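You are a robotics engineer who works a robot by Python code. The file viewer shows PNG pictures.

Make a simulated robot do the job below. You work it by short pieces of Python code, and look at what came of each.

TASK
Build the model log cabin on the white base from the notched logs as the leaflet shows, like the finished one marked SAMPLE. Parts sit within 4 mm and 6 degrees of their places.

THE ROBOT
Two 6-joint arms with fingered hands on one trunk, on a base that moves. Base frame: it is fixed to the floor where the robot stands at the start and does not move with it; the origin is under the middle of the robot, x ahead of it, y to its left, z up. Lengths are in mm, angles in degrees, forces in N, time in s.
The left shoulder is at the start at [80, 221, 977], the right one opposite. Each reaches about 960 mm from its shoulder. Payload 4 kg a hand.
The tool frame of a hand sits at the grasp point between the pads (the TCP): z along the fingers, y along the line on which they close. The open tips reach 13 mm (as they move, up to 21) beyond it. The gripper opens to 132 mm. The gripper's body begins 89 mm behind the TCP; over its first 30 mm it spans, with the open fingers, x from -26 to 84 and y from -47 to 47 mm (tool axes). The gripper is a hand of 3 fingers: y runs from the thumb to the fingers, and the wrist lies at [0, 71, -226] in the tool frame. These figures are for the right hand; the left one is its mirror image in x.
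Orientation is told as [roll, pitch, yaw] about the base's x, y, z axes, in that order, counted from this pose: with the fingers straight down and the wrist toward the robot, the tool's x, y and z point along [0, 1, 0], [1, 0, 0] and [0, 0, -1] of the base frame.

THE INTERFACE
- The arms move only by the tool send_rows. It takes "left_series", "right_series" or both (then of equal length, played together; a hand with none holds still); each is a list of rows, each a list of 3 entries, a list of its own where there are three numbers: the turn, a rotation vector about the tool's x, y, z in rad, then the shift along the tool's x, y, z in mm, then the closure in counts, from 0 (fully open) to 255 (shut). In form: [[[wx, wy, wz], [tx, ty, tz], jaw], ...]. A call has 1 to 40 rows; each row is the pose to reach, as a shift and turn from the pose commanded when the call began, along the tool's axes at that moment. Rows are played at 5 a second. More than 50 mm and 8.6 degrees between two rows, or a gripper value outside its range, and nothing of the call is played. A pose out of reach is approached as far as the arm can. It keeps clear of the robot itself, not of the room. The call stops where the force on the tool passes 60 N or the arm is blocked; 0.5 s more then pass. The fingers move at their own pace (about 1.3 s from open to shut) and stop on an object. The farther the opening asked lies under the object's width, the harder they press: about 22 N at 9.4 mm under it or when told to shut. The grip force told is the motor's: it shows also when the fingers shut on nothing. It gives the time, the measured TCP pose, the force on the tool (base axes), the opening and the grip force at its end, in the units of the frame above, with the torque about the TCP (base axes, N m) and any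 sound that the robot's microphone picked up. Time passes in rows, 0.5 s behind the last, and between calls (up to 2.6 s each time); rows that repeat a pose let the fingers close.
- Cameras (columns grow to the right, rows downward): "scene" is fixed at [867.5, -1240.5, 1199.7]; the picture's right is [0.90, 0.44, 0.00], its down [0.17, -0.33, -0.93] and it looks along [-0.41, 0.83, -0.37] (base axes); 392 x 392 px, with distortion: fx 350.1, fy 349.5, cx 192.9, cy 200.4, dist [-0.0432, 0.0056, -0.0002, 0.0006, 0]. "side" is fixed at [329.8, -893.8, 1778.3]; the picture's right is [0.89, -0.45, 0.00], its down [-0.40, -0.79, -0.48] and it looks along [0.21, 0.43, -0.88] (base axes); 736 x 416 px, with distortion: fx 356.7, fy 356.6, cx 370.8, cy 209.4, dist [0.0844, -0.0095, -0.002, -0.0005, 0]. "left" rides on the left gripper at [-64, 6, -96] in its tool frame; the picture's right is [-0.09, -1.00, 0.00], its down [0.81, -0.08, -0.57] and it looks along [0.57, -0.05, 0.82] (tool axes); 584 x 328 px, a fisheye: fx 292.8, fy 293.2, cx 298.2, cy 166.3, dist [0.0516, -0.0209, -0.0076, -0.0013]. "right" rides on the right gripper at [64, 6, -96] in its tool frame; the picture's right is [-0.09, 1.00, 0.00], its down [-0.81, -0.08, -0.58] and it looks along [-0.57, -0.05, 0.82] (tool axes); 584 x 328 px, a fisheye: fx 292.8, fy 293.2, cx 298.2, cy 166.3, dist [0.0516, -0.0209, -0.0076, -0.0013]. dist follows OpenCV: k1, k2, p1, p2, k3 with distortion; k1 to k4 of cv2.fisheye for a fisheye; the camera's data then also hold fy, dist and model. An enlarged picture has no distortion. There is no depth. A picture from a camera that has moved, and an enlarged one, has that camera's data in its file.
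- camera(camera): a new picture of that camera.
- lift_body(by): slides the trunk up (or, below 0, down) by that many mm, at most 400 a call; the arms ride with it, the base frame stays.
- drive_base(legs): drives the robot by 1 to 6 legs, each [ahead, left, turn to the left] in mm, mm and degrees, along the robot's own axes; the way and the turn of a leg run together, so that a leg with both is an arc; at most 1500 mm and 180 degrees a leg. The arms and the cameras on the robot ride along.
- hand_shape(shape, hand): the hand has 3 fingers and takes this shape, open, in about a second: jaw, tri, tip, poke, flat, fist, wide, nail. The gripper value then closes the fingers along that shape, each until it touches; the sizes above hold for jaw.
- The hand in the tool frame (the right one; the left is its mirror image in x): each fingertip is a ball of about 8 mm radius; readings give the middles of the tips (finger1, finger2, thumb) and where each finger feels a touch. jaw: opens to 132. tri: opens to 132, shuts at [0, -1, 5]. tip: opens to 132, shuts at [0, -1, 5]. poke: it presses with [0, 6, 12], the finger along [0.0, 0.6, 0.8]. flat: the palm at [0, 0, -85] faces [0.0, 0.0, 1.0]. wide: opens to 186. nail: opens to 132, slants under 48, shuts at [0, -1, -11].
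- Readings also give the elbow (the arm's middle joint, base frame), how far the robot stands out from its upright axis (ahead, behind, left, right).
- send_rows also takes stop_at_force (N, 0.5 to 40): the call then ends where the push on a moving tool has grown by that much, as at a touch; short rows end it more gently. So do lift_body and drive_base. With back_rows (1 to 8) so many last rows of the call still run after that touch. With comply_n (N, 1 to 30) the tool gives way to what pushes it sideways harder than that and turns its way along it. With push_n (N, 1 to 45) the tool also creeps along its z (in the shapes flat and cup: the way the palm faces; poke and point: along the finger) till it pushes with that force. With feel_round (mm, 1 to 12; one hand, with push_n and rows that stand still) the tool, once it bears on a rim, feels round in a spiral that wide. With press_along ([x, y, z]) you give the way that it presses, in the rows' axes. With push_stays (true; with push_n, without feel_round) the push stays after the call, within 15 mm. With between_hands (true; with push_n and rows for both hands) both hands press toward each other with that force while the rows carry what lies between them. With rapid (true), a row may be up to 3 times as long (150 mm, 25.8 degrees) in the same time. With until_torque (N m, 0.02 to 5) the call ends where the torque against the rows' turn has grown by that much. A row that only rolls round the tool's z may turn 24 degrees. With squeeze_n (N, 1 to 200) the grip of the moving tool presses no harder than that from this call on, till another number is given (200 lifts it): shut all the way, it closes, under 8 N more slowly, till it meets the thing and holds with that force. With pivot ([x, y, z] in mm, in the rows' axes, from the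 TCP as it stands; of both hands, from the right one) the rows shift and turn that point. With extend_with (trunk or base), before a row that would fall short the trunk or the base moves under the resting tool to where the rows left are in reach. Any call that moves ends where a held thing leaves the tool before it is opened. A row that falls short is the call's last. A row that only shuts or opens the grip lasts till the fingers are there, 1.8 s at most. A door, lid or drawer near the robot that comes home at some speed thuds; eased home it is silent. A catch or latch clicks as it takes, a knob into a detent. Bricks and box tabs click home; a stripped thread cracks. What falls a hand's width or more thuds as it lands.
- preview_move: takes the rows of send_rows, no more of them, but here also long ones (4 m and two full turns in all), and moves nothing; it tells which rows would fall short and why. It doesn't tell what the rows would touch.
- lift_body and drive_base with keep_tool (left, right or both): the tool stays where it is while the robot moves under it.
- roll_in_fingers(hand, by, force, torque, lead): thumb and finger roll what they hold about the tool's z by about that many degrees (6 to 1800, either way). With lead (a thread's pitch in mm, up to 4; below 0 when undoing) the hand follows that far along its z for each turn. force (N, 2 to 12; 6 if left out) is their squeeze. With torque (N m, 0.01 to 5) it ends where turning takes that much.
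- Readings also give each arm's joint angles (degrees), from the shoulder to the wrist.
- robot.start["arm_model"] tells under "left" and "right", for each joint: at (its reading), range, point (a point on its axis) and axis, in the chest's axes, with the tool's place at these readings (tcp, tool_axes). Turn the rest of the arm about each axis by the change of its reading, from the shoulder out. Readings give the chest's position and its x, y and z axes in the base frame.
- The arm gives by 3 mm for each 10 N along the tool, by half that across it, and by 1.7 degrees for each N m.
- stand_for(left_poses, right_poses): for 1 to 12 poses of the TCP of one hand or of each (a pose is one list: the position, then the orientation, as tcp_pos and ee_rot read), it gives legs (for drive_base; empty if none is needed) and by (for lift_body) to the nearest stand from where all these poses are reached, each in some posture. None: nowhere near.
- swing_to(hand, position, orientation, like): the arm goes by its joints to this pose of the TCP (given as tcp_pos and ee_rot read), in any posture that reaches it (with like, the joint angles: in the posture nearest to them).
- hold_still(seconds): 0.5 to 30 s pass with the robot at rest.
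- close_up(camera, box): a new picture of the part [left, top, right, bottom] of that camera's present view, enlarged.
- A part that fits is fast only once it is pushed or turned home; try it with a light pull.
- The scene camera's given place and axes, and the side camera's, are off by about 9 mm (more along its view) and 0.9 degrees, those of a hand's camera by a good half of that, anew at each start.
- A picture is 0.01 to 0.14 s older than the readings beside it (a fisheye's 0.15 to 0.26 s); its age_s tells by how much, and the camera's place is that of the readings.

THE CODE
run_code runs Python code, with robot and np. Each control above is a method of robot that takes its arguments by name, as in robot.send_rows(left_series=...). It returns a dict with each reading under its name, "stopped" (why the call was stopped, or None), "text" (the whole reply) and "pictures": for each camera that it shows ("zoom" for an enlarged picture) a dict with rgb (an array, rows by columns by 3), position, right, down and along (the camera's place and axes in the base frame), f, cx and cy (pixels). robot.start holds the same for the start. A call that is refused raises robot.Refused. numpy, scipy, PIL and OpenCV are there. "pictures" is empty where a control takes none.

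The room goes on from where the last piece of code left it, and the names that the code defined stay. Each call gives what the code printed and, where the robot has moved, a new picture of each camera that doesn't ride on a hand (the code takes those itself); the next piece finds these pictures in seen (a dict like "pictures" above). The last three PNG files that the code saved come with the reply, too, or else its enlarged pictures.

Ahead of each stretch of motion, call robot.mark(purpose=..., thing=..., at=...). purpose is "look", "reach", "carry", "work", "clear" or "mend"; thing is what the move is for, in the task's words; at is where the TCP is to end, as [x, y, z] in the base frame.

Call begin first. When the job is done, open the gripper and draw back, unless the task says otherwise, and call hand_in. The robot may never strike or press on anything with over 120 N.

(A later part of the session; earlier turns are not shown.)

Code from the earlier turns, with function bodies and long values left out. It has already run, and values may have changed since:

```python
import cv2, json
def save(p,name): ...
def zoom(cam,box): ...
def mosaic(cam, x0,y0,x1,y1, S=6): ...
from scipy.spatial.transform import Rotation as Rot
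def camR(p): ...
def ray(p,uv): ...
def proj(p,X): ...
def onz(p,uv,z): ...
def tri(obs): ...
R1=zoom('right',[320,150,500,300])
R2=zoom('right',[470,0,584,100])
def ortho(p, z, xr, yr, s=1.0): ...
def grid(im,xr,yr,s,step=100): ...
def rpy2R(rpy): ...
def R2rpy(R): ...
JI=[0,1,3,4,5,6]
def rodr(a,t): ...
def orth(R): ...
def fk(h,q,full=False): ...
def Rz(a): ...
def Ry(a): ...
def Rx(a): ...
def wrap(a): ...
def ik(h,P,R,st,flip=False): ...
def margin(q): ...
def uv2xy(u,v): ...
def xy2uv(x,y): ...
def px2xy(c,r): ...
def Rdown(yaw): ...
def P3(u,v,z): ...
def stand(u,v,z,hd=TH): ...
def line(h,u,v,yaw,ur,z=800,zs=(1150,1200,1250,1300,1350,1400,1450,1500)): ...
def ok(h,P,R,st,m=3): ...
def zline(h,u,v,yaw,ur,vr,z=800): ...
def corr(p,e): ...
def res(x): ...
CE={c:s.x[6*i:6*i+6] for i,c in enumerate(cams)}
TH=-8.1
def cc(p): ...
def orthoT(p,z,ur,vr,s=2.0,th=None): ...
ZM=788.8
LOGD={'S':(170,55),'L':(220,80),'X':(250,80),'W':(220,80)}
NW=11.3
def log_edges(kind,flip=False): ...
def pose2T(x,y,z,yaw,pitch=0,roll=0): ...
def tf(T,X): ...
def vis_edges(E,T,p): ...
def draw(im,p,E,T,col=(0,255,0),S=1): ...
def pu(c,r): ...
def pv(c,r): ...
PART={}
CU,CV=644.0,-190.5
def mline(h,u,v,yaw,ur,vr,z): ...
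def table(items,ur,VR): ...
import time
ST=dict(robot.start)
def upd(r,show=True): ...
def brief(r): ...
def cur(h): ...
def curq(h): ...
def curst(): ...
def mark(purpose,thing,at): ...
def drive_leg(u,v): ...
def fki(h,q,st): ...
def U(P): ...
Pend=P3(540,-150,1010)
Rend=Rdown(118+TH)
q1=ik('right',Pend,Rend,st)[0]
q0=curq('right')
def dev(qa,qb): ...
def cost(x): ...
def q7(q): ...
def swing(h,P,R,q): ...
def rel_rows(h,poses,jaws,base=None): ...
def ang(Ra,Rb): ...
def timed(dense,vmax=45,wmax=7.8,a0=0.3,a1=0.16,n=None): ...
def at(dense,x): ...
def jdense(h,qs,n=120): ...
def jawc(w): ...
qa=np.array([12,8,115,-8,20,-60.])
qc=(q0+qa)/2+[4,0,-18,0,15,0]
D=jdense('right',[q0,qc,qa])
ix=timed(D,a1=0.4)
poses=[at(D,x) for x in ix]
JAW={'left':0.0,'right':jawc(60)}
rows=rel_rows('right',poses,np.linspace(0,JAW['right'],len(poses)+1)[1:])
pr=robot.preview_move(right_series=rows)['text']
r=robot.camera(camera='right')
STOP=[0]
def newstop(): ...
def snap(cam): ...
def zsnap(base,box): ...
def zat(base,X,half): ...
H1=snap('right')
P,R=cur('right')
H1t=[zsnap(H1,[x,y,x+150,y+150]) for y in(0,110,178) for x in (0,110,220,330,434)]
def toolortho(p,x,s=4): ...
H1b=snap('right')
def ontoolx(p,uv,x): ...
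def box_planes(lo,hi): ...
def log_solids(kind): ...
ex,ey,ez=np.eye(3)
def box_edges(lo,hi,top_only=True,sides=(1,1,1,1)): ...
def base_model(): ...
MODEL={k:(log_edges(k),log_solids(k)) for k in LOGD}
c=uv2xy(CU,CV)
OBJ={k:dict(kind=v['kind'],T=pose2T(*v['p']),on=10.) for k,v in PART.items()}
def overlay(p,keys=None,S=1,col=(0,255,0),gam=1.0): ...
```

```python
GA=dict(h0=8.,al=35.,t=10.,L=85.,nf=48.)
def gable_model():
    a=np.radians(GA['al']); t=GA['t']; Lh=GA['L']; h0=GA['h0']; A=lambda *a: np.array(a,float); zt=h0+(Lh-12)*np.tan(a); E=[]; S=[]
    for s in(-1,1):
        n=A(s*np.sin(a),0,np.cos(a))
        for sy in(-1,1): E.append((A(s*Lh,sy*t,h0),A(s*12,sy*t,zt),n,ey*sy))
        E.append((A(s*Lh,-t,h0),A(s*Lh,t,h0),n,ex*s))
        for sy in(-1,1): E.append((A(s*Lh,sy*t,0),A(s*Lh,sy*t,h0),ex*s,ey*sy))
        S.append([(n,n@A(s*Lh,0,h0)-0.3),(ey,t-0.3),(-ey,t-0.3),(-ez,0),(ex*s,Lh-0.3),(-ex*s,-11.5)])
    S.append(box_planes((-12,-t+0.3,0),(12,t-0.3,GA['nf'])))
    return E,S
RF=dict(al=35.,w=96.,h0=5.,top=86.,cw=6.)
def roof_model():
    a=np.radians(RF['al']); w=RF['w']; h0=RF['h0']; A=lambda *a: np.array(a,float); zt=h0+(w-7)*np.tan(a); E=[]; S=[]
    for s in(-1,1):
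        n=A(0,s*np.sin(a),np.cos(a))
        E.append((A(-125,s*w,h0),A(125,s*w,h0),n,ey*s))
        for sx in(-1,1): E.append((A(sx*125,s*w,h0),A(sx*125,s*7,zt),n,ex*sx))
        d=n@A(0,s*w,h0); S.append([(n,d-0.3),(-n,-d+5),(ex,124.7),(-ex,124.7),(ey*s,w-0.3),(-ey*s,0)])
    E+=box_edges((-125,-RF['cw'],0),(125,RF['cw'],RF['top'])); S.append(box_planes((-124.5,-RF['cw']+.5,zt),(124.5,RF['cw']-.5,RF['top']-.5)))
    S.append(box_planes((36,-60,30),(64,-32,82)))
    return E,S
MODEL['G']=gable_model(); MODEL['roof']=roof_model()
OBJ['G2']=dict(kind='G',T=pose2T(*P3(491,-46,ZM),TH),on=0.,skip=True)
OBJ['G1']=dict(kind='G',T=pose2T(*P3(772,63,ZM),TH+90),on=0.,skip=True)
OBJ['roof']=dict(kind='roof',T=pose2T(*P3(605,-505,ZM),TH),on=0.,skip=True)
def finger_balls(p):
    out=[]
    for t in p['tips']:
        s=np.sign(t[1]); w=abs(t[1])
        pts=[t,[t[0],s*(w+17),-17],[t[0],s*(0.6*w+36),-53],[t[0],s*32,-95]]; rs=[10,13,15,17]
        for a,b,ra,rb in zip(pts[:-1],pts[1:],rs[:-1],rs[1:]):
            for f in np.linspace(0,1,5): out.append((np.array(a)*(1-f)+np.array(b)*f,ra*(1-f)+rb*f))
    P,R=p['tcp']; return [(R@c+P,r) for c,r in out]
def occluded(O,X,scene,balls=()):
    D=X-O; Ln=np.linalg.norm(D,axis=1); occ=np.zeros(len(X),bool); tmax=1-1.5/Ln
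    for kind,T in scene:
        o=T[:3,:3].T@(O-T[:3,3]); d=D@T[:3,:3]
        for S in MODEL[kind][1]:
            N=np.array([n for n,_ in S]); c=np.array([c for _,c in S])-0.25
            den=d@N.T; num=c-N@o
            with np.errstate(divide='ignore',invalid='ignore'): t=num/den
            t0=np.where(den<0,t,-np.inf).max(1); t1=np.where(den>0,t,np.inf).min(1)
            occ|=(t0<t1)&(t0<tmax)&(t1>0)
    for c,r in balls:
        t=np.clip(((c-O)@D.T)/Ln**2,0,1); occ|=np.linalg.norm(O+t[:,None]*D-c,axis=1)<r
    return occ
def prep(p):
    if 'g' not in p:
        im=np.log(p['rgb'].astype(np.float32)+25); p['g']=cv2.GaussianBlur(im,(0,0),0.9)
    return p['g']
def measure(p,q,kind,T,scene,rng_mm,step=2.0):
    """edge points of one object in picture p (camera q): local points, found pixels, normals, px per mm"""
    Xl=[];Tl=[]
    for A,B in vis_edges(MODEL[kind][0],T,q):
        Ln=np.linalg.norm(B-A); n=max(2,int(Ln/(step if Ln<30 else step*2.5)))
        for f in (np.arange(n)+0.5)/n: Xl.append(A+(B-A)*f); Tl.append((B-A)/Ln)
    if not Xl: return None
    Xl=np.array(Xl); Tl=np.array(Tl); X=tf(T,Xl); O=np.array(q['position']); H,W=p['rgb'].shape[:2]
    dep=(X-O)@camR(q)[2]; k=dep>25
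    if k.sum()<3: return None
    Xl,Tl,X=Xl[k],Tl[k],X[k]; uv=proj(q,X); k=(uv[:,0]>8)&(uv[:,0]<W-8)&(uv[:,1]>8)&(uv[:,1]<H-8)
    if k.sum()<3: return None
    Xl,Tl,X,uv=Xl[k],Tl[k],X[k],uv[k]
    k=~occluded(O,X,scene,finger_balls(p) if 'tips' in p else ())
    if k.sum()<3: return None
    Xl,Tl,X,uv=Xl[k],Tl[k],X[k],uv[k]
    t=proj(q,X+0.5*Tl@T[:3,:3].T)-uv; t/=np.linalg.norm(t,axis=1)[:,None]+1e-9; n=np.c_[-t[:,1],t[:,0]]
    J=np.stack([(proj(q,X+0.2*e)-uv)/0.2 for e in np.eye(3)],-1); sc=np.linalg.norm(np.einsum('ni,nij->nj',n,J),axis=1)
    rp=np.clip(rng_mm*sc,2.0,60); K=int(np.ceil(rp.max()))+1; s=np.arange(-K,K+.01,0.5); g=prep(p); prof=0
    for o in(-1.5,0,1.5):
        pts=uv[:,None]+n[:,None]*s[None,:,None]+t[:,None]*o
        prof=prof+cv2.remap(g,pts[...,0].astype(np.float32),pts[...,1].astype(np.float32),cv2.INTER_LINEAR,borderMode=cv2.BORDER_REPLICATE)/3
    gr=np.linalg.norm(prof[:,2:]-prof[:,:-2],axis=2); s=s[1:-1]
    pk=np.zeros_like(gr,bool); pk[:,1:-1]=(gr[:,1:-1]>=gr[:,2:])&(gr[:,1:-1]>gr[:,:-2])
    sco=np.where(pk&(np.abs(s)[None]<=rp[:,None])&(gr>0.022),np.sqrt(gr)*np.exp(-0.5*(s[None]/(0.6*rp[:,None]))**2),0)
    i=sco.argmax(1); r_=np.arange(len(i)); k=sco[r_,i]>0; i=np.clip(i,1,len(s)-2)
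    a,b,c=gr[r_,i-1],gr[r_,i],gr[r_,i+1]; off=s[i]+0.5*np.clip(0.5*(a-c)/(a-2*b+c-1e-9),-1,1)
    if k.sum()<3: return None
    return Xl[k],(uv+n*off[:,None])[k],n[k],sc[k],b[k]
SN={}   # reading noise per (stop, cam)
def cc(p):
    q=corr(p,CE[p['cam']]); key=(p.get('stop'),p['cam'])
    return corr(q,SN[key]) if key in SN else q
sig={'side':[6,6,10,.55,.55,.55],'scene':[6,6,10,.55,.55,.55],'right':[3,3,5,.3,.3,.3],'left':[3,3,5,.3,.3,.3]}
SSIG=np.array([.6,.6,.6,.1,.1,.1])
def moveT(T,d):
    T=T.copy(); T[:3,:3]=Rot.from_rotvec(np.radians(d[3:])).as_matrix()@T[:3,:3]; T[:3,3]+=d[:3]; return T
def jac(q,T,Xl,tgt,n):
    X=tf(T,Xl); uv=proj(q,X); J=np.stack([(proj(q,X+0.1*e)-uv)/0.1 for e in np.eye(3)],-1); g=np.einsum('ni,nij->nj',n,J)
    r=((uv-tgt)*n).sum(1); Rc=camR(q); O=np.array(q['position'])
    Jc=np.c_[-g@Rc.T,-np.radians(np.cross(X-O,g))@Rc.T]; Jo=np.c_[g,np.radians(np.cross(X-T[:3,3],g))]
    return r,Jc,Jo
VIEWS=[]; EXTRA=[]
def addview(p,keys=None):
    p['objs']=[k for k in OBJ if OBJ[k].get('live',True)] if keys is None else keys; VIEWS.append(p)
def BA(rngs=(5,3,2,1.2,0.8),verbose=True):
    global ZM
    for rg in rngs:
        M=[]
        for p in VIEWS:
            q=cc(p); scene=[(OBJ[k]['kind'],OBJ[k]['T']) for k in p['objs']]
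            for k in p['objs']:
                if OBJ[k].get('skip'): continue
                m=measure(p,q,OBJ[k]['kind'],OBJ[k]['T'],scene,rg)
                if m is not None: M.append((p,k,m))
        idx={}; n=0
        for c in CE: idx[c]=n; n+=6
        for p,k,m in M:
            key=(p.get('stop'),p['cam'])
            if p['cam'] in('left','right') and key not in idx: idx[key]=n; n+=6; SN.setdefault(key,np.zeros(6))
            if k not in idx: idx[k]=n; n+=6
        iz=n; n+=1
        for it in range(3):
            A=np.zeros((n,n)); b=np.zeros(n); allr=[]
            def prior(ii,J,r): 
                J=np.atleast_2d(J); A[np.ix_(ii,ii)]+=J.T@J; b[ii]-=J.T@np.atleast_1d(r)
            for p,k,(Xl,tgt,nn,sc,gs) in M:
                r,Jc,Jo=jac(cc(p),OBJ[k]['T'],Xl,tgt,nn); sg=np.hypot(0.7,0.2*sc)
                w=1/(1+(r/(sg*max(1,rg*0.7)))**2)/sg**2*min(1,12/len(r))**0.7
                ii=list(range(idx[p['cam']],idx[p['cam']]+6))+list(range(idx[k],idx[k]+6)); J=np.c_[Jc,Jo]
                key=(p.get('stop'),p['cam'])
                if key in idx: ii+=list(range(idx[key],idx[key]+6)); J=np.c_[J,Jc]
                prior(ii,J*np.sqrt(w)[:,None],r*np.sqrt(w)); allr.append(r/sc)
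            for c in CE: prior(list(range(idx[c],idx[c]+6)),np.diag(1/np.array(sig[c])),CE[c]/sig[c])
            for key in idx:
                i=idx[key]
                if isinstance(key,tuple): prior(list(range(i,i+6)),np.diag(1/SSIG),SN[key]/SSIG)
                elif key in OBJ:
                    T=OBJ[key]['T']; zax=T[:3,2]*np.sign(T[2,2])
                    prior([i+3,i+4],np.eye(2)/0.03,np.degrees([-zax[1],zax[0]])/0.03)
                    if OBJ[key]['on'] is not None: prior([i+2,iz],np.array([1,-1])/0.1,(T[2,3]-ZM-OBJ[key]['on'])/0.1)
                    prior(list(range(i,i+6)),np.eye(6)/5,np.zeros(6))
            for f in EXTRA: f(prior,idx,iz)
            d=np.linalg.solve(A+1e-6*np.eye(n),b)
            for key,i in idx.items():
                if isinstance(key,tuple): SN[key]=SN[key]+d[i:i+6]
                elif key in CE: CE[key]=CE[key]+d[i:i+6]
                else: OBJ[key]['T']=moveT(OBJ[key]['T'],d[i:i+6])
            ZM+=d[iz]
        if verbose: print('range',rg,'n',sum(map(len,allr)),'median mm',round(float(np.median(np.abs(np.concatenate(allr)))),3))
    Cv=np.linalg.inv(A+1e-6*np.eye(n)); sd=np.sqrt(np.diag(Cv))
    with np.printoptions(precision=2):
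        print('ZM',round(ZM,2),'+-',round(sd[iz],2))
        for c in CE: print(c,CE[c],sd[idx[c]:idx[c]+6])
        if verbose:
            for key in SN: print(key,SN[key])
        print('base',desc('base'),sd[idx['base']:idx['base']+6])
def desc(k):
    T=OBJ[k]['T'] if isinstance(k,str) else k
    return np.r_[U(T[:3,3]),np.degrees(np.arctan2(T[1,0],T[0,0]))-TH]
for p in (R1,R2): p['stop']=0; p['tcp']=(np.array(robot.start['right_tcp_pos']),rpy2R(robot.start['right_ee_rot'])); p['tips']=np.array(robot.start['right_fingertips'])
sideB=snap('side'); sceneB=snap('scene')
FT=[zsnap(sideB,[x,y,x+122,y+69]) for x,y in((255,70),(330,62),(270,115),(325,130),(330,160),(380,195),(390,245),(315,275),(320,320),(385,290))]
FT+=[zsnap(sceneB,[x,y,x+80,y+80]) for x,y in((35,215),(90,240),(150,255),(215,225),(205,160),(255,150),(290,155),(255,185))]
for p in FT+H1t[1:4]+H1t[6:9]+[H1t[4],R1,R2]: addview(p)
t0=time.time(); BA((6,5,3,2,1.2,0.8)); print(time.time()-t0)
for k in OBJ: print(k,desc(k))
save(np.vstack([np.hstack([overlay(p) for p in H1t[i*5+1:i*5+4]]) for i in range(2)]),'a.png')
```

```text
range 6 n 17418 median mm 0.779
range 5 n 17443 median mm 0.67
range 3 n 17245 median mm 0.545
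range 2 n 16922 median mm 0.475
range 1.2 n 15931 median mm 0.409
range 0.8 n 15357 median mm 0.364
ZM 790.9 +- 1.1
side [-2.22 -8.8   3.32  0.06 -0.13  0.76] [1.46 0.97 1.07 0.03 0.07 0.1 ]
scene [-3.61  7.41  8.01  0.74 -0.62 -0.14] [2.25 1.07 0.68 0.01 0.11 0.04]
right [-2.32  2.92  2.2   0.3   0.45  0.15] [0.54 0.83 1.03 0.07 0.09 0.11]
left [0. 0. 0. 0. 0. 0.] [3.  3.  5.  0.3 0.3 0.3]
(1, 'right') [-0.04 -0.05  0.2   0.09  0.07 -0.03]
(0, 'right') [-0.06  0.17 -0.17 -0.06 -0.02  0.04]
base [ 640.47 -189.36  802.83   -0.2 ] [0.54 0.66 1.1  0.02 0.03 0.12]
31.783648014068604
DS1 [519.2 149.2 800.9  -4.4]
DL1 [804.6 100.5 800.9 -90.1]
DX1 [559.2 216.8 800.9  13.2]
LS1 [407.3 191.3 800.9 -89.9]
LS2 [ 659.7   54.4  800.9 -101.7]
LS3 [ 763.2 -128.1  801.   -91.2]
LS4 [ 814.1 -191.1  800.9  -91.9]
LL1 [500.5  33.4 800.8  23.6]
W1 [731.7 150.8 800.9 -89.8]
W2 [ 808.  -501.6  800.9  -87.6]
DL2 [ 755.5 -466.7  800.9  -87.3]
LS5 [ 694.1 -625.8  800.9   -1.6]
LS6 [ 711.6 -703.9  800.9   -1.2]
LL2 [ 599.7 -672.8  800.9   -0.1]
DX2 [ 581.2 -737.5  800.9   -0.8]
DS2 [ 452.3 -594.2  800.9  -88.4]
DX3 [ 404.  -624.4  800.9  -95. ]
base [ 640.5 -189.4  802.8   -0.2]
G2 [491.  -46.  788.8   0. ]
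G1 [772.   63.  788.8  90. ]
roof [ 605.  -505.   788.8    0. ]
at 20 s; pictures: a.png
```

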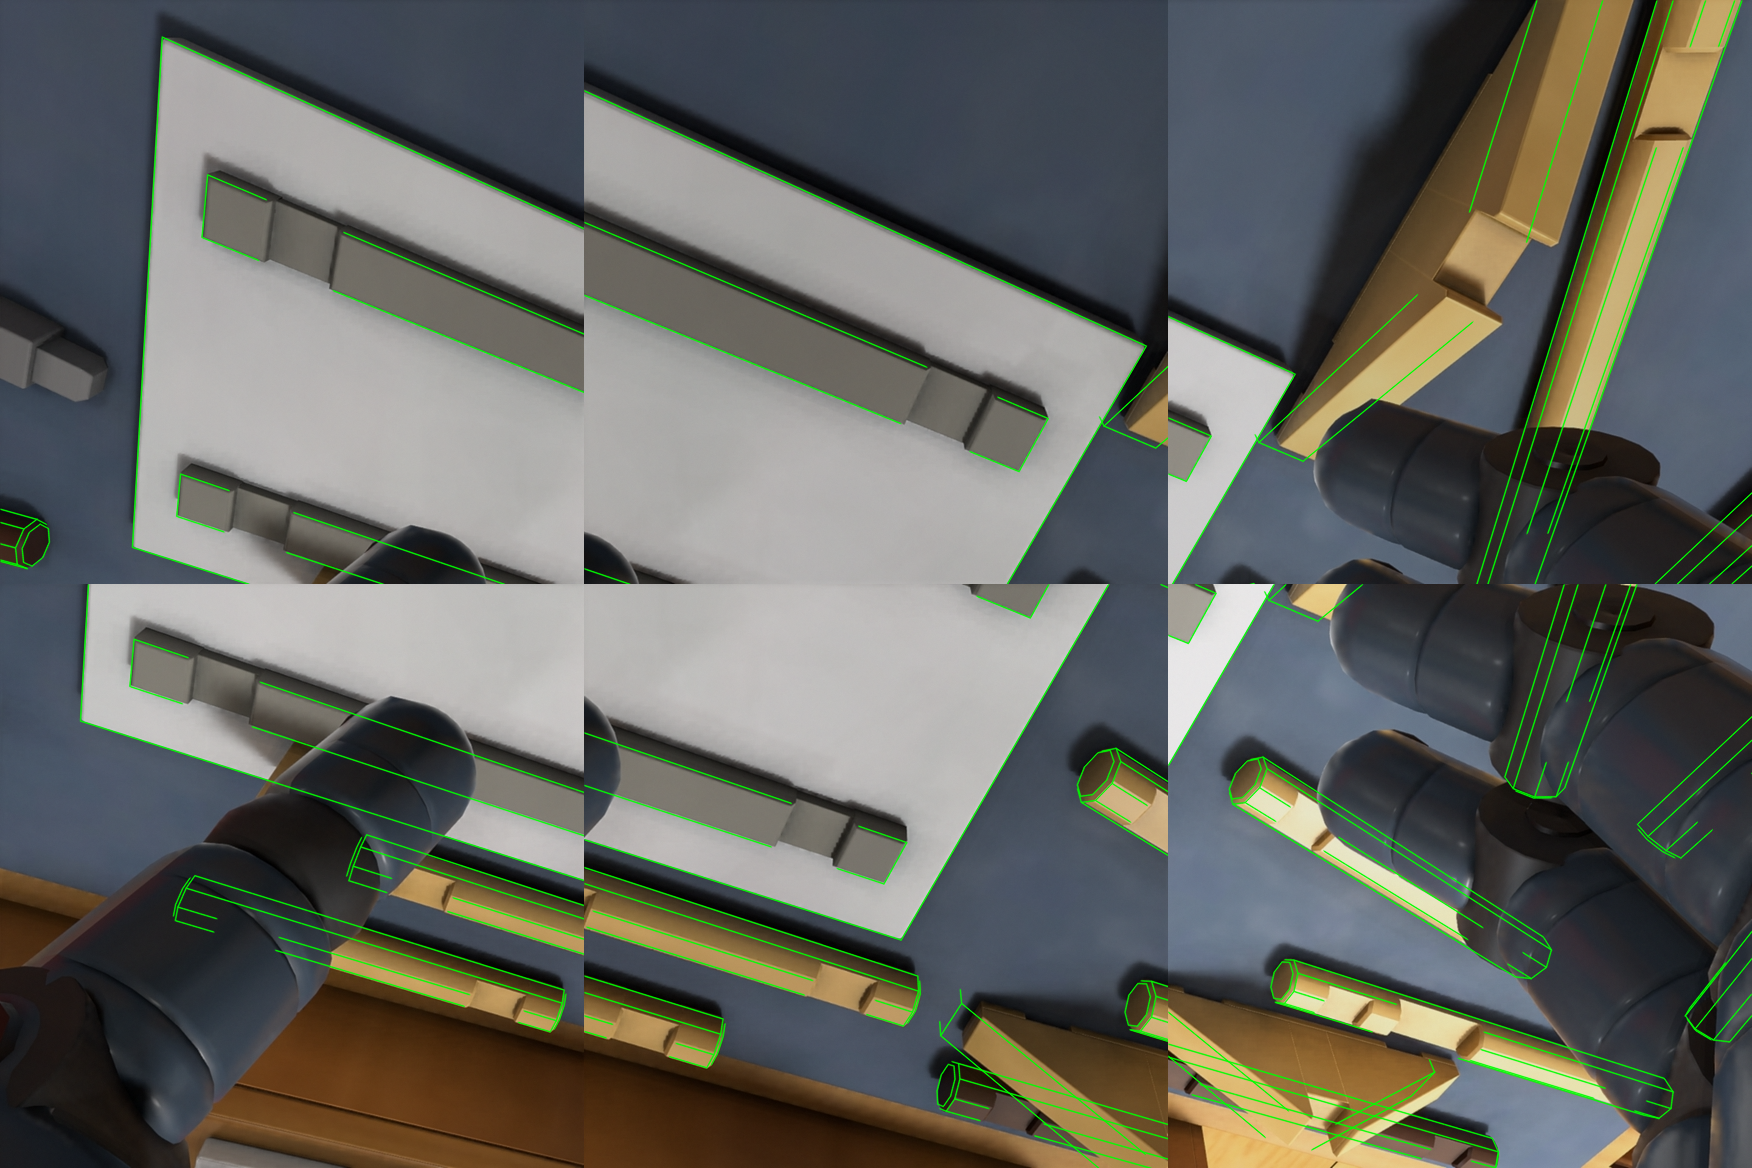

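```python
def smooth(way,blend=25,step=2.0):
    """way: list of (P,R[,speed limit mm/row of the leg that ends here]); corners rounded"""
    pts=[];
    for a,b in zip(way[:-1],way[1:]):
        n=max(2,int(max(np.linalg.norm(b[0]-a[0]),ang(a[1],b[1])*3)/step)); w=Rot.from_matrix(a[1].T@b[1]).as_rotvec()
        for f in np.arange(n)/n: pts.append((a[0]+(b[0]-a[0])*f,a[1]@Rot.from_rotvec(w*f).as_matrix(),b[2] if len(b)>2 else 45.))
    pts.append((way[-1][0],way[-1][1],pts[-1][2]))
    P=np.array([p[0] for p in pts]); Rs=np.array([p[1] for p in pts]); V=np.array([p[2] for p in pts]); k=int(blend/step); out=[]
    for i in range(len(pts)):
        m=min(k,i,len(pts)-1-i); wv=np.hanning(2*m+3)[1:-1]; wv/=wv.sum()
        out.append((wv@P[i-m:i+m+1],orth(np.tensordot(wv,Rs[i-m:i+m+1],1)),1/(wv@(1/V[i-m:i+m+1]))))
    return out
def plan(h,way,blend=25,**kw):
    D=smooth([cur(h)]+list(way),blend); return [at(D,x) for x in timed(D,**kw)]
def check(h,poses,st=None):
    st=st or curst(); ms=[]; q4=[]; qs=[]
    for p,r in poses:
        s=ik(h,p,r,st)
        if s is None: ms.append(-99); q4.append(0); continue
        ms.append(margin(s[0])); q4.append(s[0][2]); qs.append(s[0])
    jump=np.abs(np.diff(qs,axis=0)).max() if len(qs)>1 else 0
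    print(f'{h}: {len(poses)} rows, min margin {min(ms):.1f} at row {int(np.argmin(ms))}, last {ms[-1]:.1f}, min elbow {min(q4):.0f}, max joint step {jump:.0f}')
    return min(ms)
def jaws(h,n,w=None,span=(0,1)):
    a=JAW[h]; b=a if w is None else (255. if w<=0 else jawc(w))
    return [a+(b-a)*np.clip(((i+1)/n-span[0])/(span[1]-span[0]),0,1) for i in range(n)]
def play(moves,force=False,show=True,**kw):
    """moves: {hand:(poses,jaws)}"""
    n=max(len(m[0]) for m in moves.values()); args={}
    for h,(ps,js) in moves.items():
        ps=list(ps)+[ps[-1]]*(n-len(ps)); js=list(js)+[js[-1]]*(n-len(js)); args[h+'_series']=rel_rows(h,ps,js)
    assert n<=40,n
    pr=robot.preview_move(**args)['text']
    if not pr.startswith('every'):
        print(pr)
        if not force: raise RuntimeError('not in reach')
    r=robot.send_rows(**args,**kw); newstop()
    for h,(ps,js) in moves.items(): JAW[h]=js[-1]
    upd(r,False)
    if show: brief2(r,moves)
    return r
def brief2(r,hs):
    s=f"t={r.get('time_s')} stopped={r.get('stopped')} chest z {r['chest position'][2]}"
    for h in hs:
        s+=f"\n {h[0]} uvz={U(r[h+'_tcp_pos'])} rpy={np.array(r[h+'_ee_rot'])-[0,0,TH]} F={r.get(h+'_wrist_force')} w={r.get(h+'_grip_width')} g={r.get(h+'_gripper_force')} q={np.array(r[h+'_joint angles'])[JI]}"
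    for k in r:
        if k not in robot.start and k!='pictures': s+=f"\n {k}: {r[k]}"
    print(s)
def go(h,way,w=None,span=(0,1),blend=25,dry=False,pk={},**kw):
    ps=plan(h,way,blend,**pk); check(h,ps)
    if dry:
        print(robot.preview_move(**{h+'_series':rel_rows(h,ps[:40],[JAW[h]]*len(ps))})['text'].split('\n')[0]); return ps
    return play({h:(ps,jaws(h,len(ps),w,span))},**kw)
def W_(u,v,z,yaw,*lim,tilt=0,side=0):
    return (P3(u,v,z),Rdown(yaw+TH)@Rx(tilt)@Ry(side))+tuple(lim)
for dz in(25,35,50,70):
    for tl in (0,8): print(dz,tl,ik('right',*W_(519.2,149.2,797+dz,85.6,tilt=tl),curst())[0])
go('right',[W_(519.2,149.2,835,85.6)],dry=True);
```

```text
25 0 [ -46.    24.5   56.9  -26.2 -112.1  -42.7]
25 8 [ -48.1   31.    44.1  -29.5 -113.5  -39.9]
35 0 [ -46.    24.    59.4  -26.6 -113.9  -43.7]
35 8 [ -48.1   30.1   47.5  -30.1 -115.6  -41.2]
50 0 [ -46.    23.4   62.9  -27.2 -116.5  -45.1]
50 8 [ -48.1   29.    51.9  -30.9 -118.5  -43.1]
70 0 [ -46.    22.9   67.1  -28.1 -119.7  -47.1]
70 8 [ -48.1   28.    57.1  -32.2 -122.   -45.6]
right: 13 rows, min margin -2.5 at row 7, last 0.6, min elbow 60, max joint step 10
right hand would fall short: row 6, 7, 8, 9, 10, 11, 12, 13 (row 6: joint 5 at its end (1 is at the shoulder); short by 11.0 mm and 1.0 degrees; another posture of the arm reaches the last pose; with extend_with the robot looks for a place from which the rows are in reach)
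at 20 s; pictures: scene, side
```

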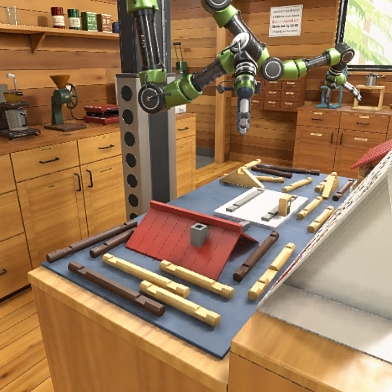

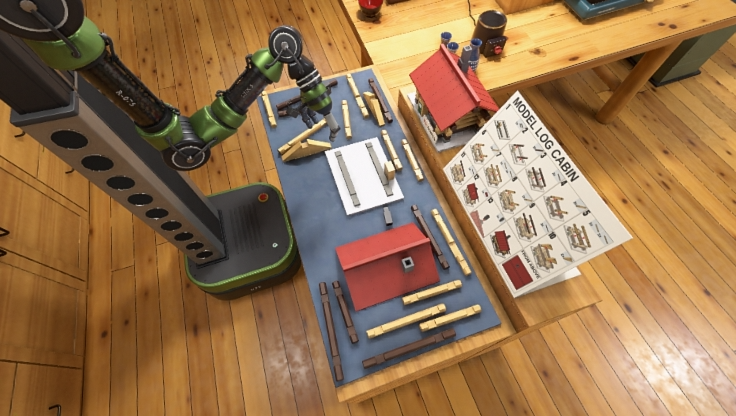

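```python
d=desc('DS1')
way=[W_(528,95,885,104,tilt=-5),W_(d[0],d[1],830,d[3]+90)]
ps=go('right',way,dry=True,blend=60)
mark('reach','short dark log',P3(d[0],d[1],797))
r=go('right',way,w=44,blend=60)
time.sleep(1.2)
H2=snap('right'); P,R=cur('right'); print('cam in tool',R.T@(H2['position']-P), ST['right_fingertips'])
save(overlay(H2,S=2),'a.png')
```

```text
right: 13 rows, min margin 1.0 at row 9, last 1.4, min elbow 59, max joint step 10
every row is in reach
right: 13 rows, min margin 1.0 at row 9, last 1.4, min elbow 59, max joint step 10
t=23.1 stopped=None chest z 1461.4
 r uvz=[521.1 147.9 828.9] rpy=[ 0.   0.3 85.7] F=[1.1, -0.2, 0.6] w=44.5 g=0.1 q=[ -46.6   24.2   58.7  -26.5 -113.6  -43. ]
 right joints allow a turn about the tool's z of: [0.0, -130.0]
cam in tool [ 62.2   5.7 -95.8] [[11.8, 28.8, 5.0], [-12.0, 28.7, 4.9], [-0.6, -31.1, 3.6]]
at 23 s; pictures: scene, side, a.png
```

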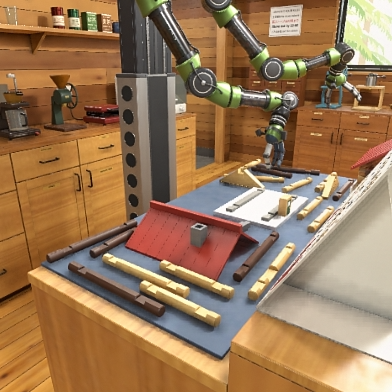

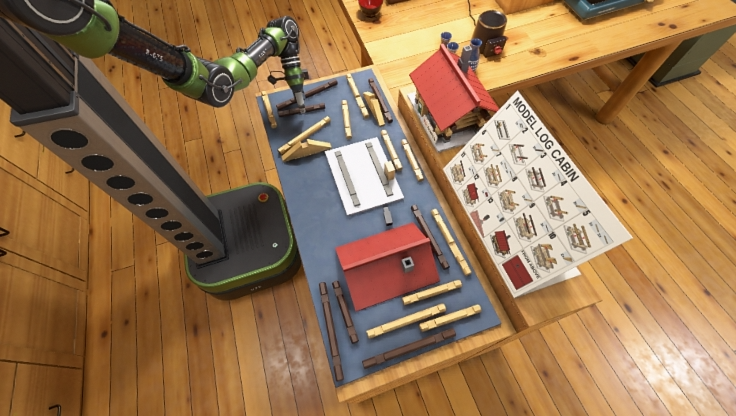

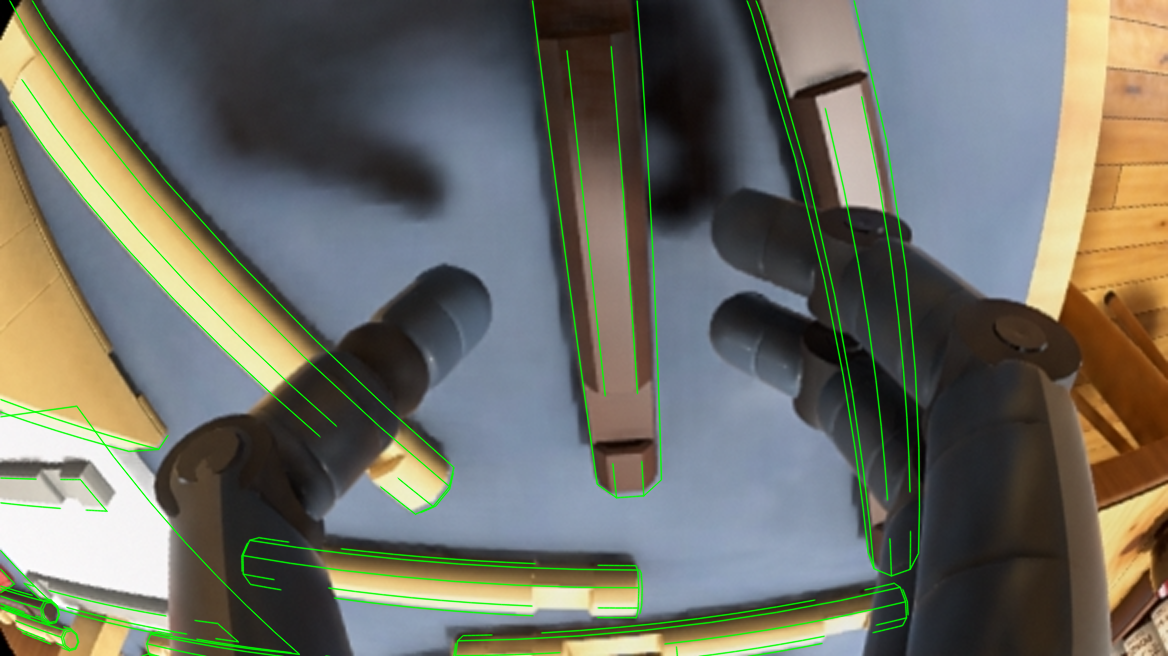

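```python
H2t=[zsnap(H2,[x,y,x+s,y+s]) for x,y,s in((240,0,130),(255,150,110),(350,0,140),(150,185,140),(290,200,128),(20,0,170),(10,150,170))]
for p in H2t: addview(p)
for p in VIEWS: p.setdefault('M',None)
t0=time.time(); BA((2,1.2,0.8)); print(time.time()-t0)
print(desc('DS1'))
save(np.vstack([np.hstack([overlay(p,gam=0.7) for p in H2t[:3]]),np.hstack([p['rgb'] for p in (H2t[0],H2t[1],H2t[4])])]),'a.png')
```

```text
range 2 n 17905 median mm 0.434
range 1.2 n 16787 median mm 0.383
range 0.8 n 15996 median mm 0.351
ZM 790.96 +- 1.1
side [-0.1  -9.48  3.08  0.02 -0.22  0.69] [1.18 0.93 1.05 0.03 0.05 0.07]
scene [-1.75  7.61  7.54  0.74 -0.72 -0.17] [1.73 1.06 0.66 0.01 0.08 0.03]
right [-2.02  3.28  2.51  0.33  0.44  0.06] [0.5  0.79 1.   0.06 0.07 0.08]
left [0. 0. 0. 0. 0. 0.] [3.  3.  5.  0.3 0.3 0.3]
(1, 'right') [-0.   -0.25  0.21  0.08  0.04  0.02]
(0, 'right') [-0.11  0.2  -0.22 -0.1   0.04  0.05]
(2, 'right') [ 0.04  0.18  0.04  0.06 -0.04 -0.07]
base [ 640.65 -189.26  802.76   -0.17] [0.53 0.58 1.1  0.02 0.02 0.08]
19.256169319152832
[518.5 149.  800.9  -4.2]
at 23 s; pictures: a.png
```

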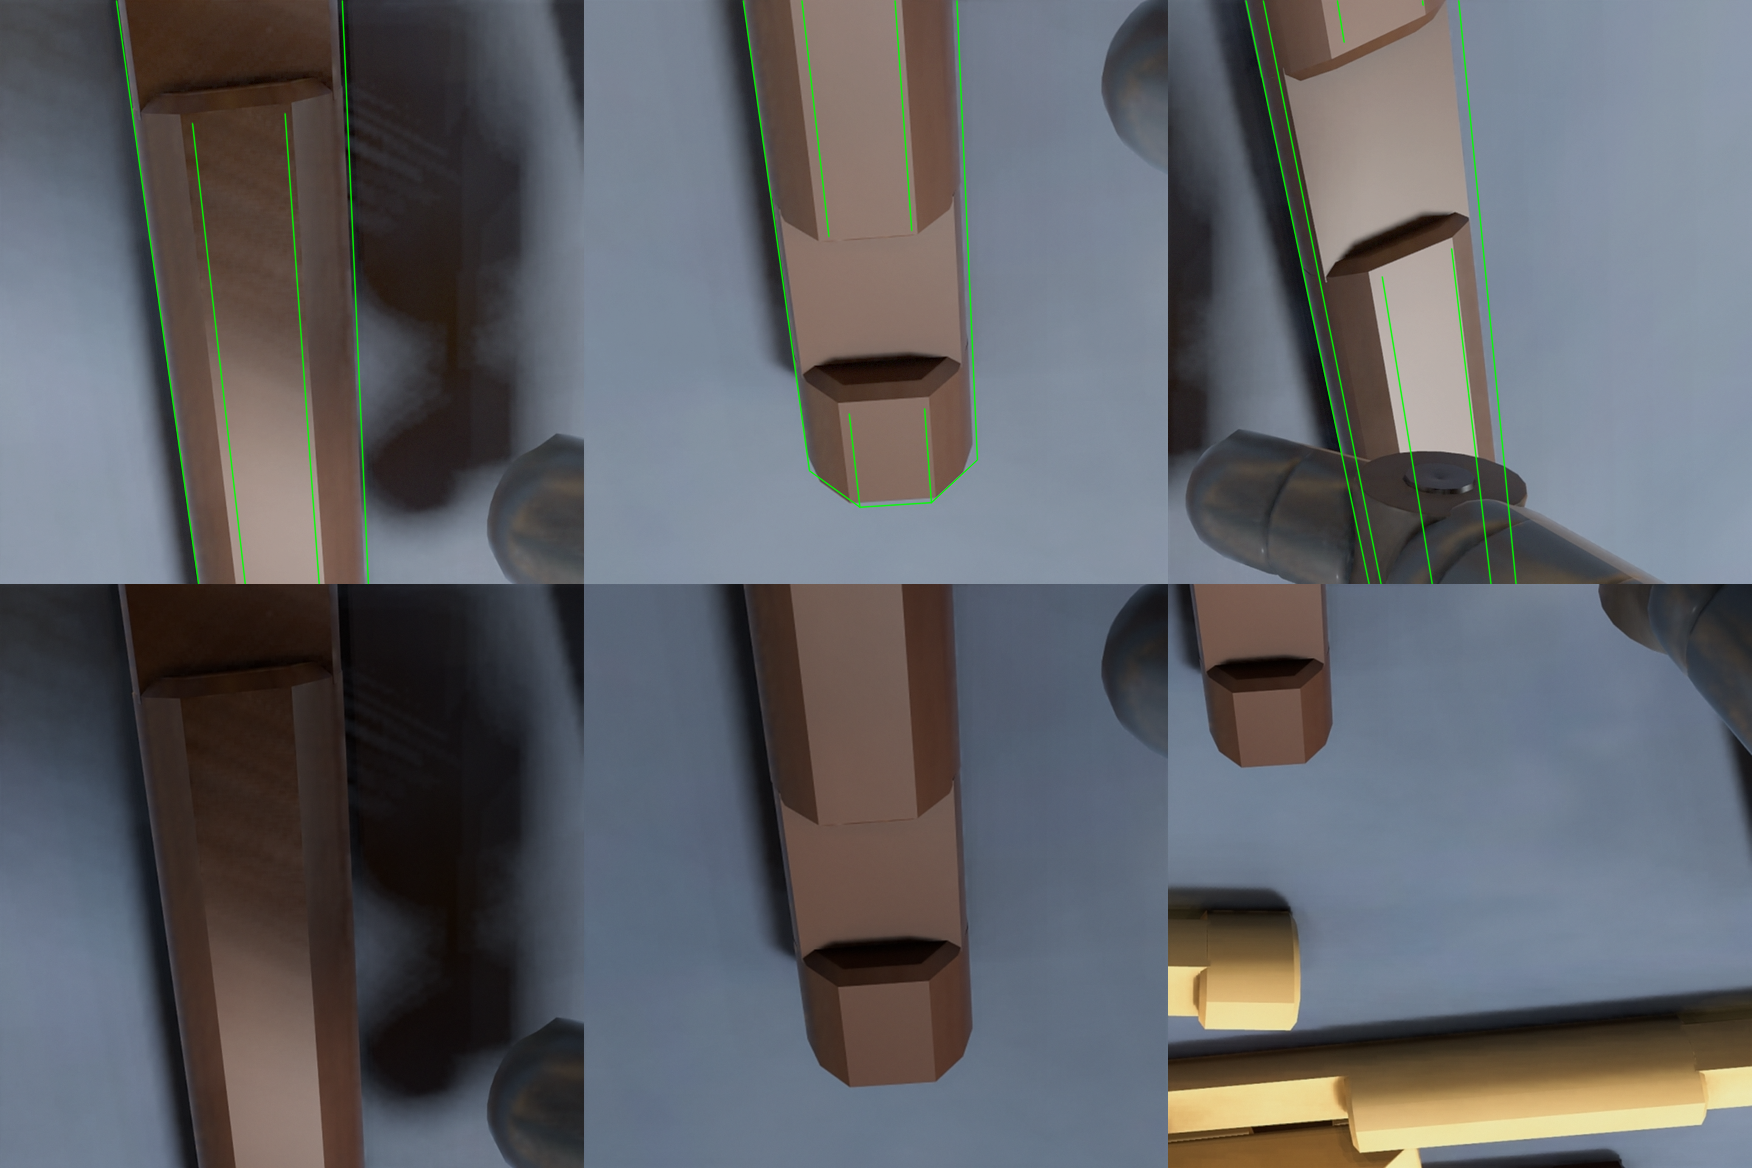

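```python
def planeview(p,O,ax,ay,half=(16,16),s=16,gam=0.7,gridstep=5):
    xs=np.arange(-half[0],half[0],1/s); ys=np.arange(half[1],-half[1],-1/s); X,Y=np.meshgrid(xs,ys)
    uv=proj(cc(p),O+X[...,None]*ax+Y[...,None]*ay).astype(np.float32); im=cv2.remap(p['rgb'],uv[...,0],uv[...,1],cv2.INTER_CUBIC)
    im=np.clip(255*(im/255.)**gam,0,255).astype(np.uint8)
    if gridstep:
        for x in np.arange(-(half[0]//gridstep)*gridstep,half[0],gridstep):
            for y in np.arange(-(half[1]//gridstep)*gridstep,half[1],gridstep):
                cv2.circle(im,(int((x+half[0])*s),int((half[1]-y)*s)),2 if (x or y) else 3,(0,255,0) if (x or y) else (255,0,0),-1)
    return im
sceneC=snap('scene'); ims=[]
for k,sx in(('W2',1),('LS6',1),('DX3',1)):
    T=OBJ[k]['T']; O=tf(T,[sx*LOGD[OBJ[k]['kind']][0]/2,0,0]); p=zat(sceneC,O,25)
    ims.append(planeview(p,O,T[:3,1],T[:3,2]))
T=OBJ['LS6']['T']; O=tf(T,[55,-9,0]); p=zat(sceneC,O,30); im2=planeview(p,O,T[:3,0],T[:3,2],half=(48,16))
save(np.vstack([np.hstack(ims),im2]),'a.png')
T=OBJ['DS1']['T']
save(np.hstack([planeview(H2t[1],tf(T,[60,0,z]),-T[:3,1],T[:3,0],half=(16,32)) for z in(10,5)]+[planeview(H2t[0],tf(T,[-40,0,10]),-T[:3,1],T[:3,0],half=(16,32))]),'b.png')
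```

```text
at 23 s; pictures: a.png, b.png
```

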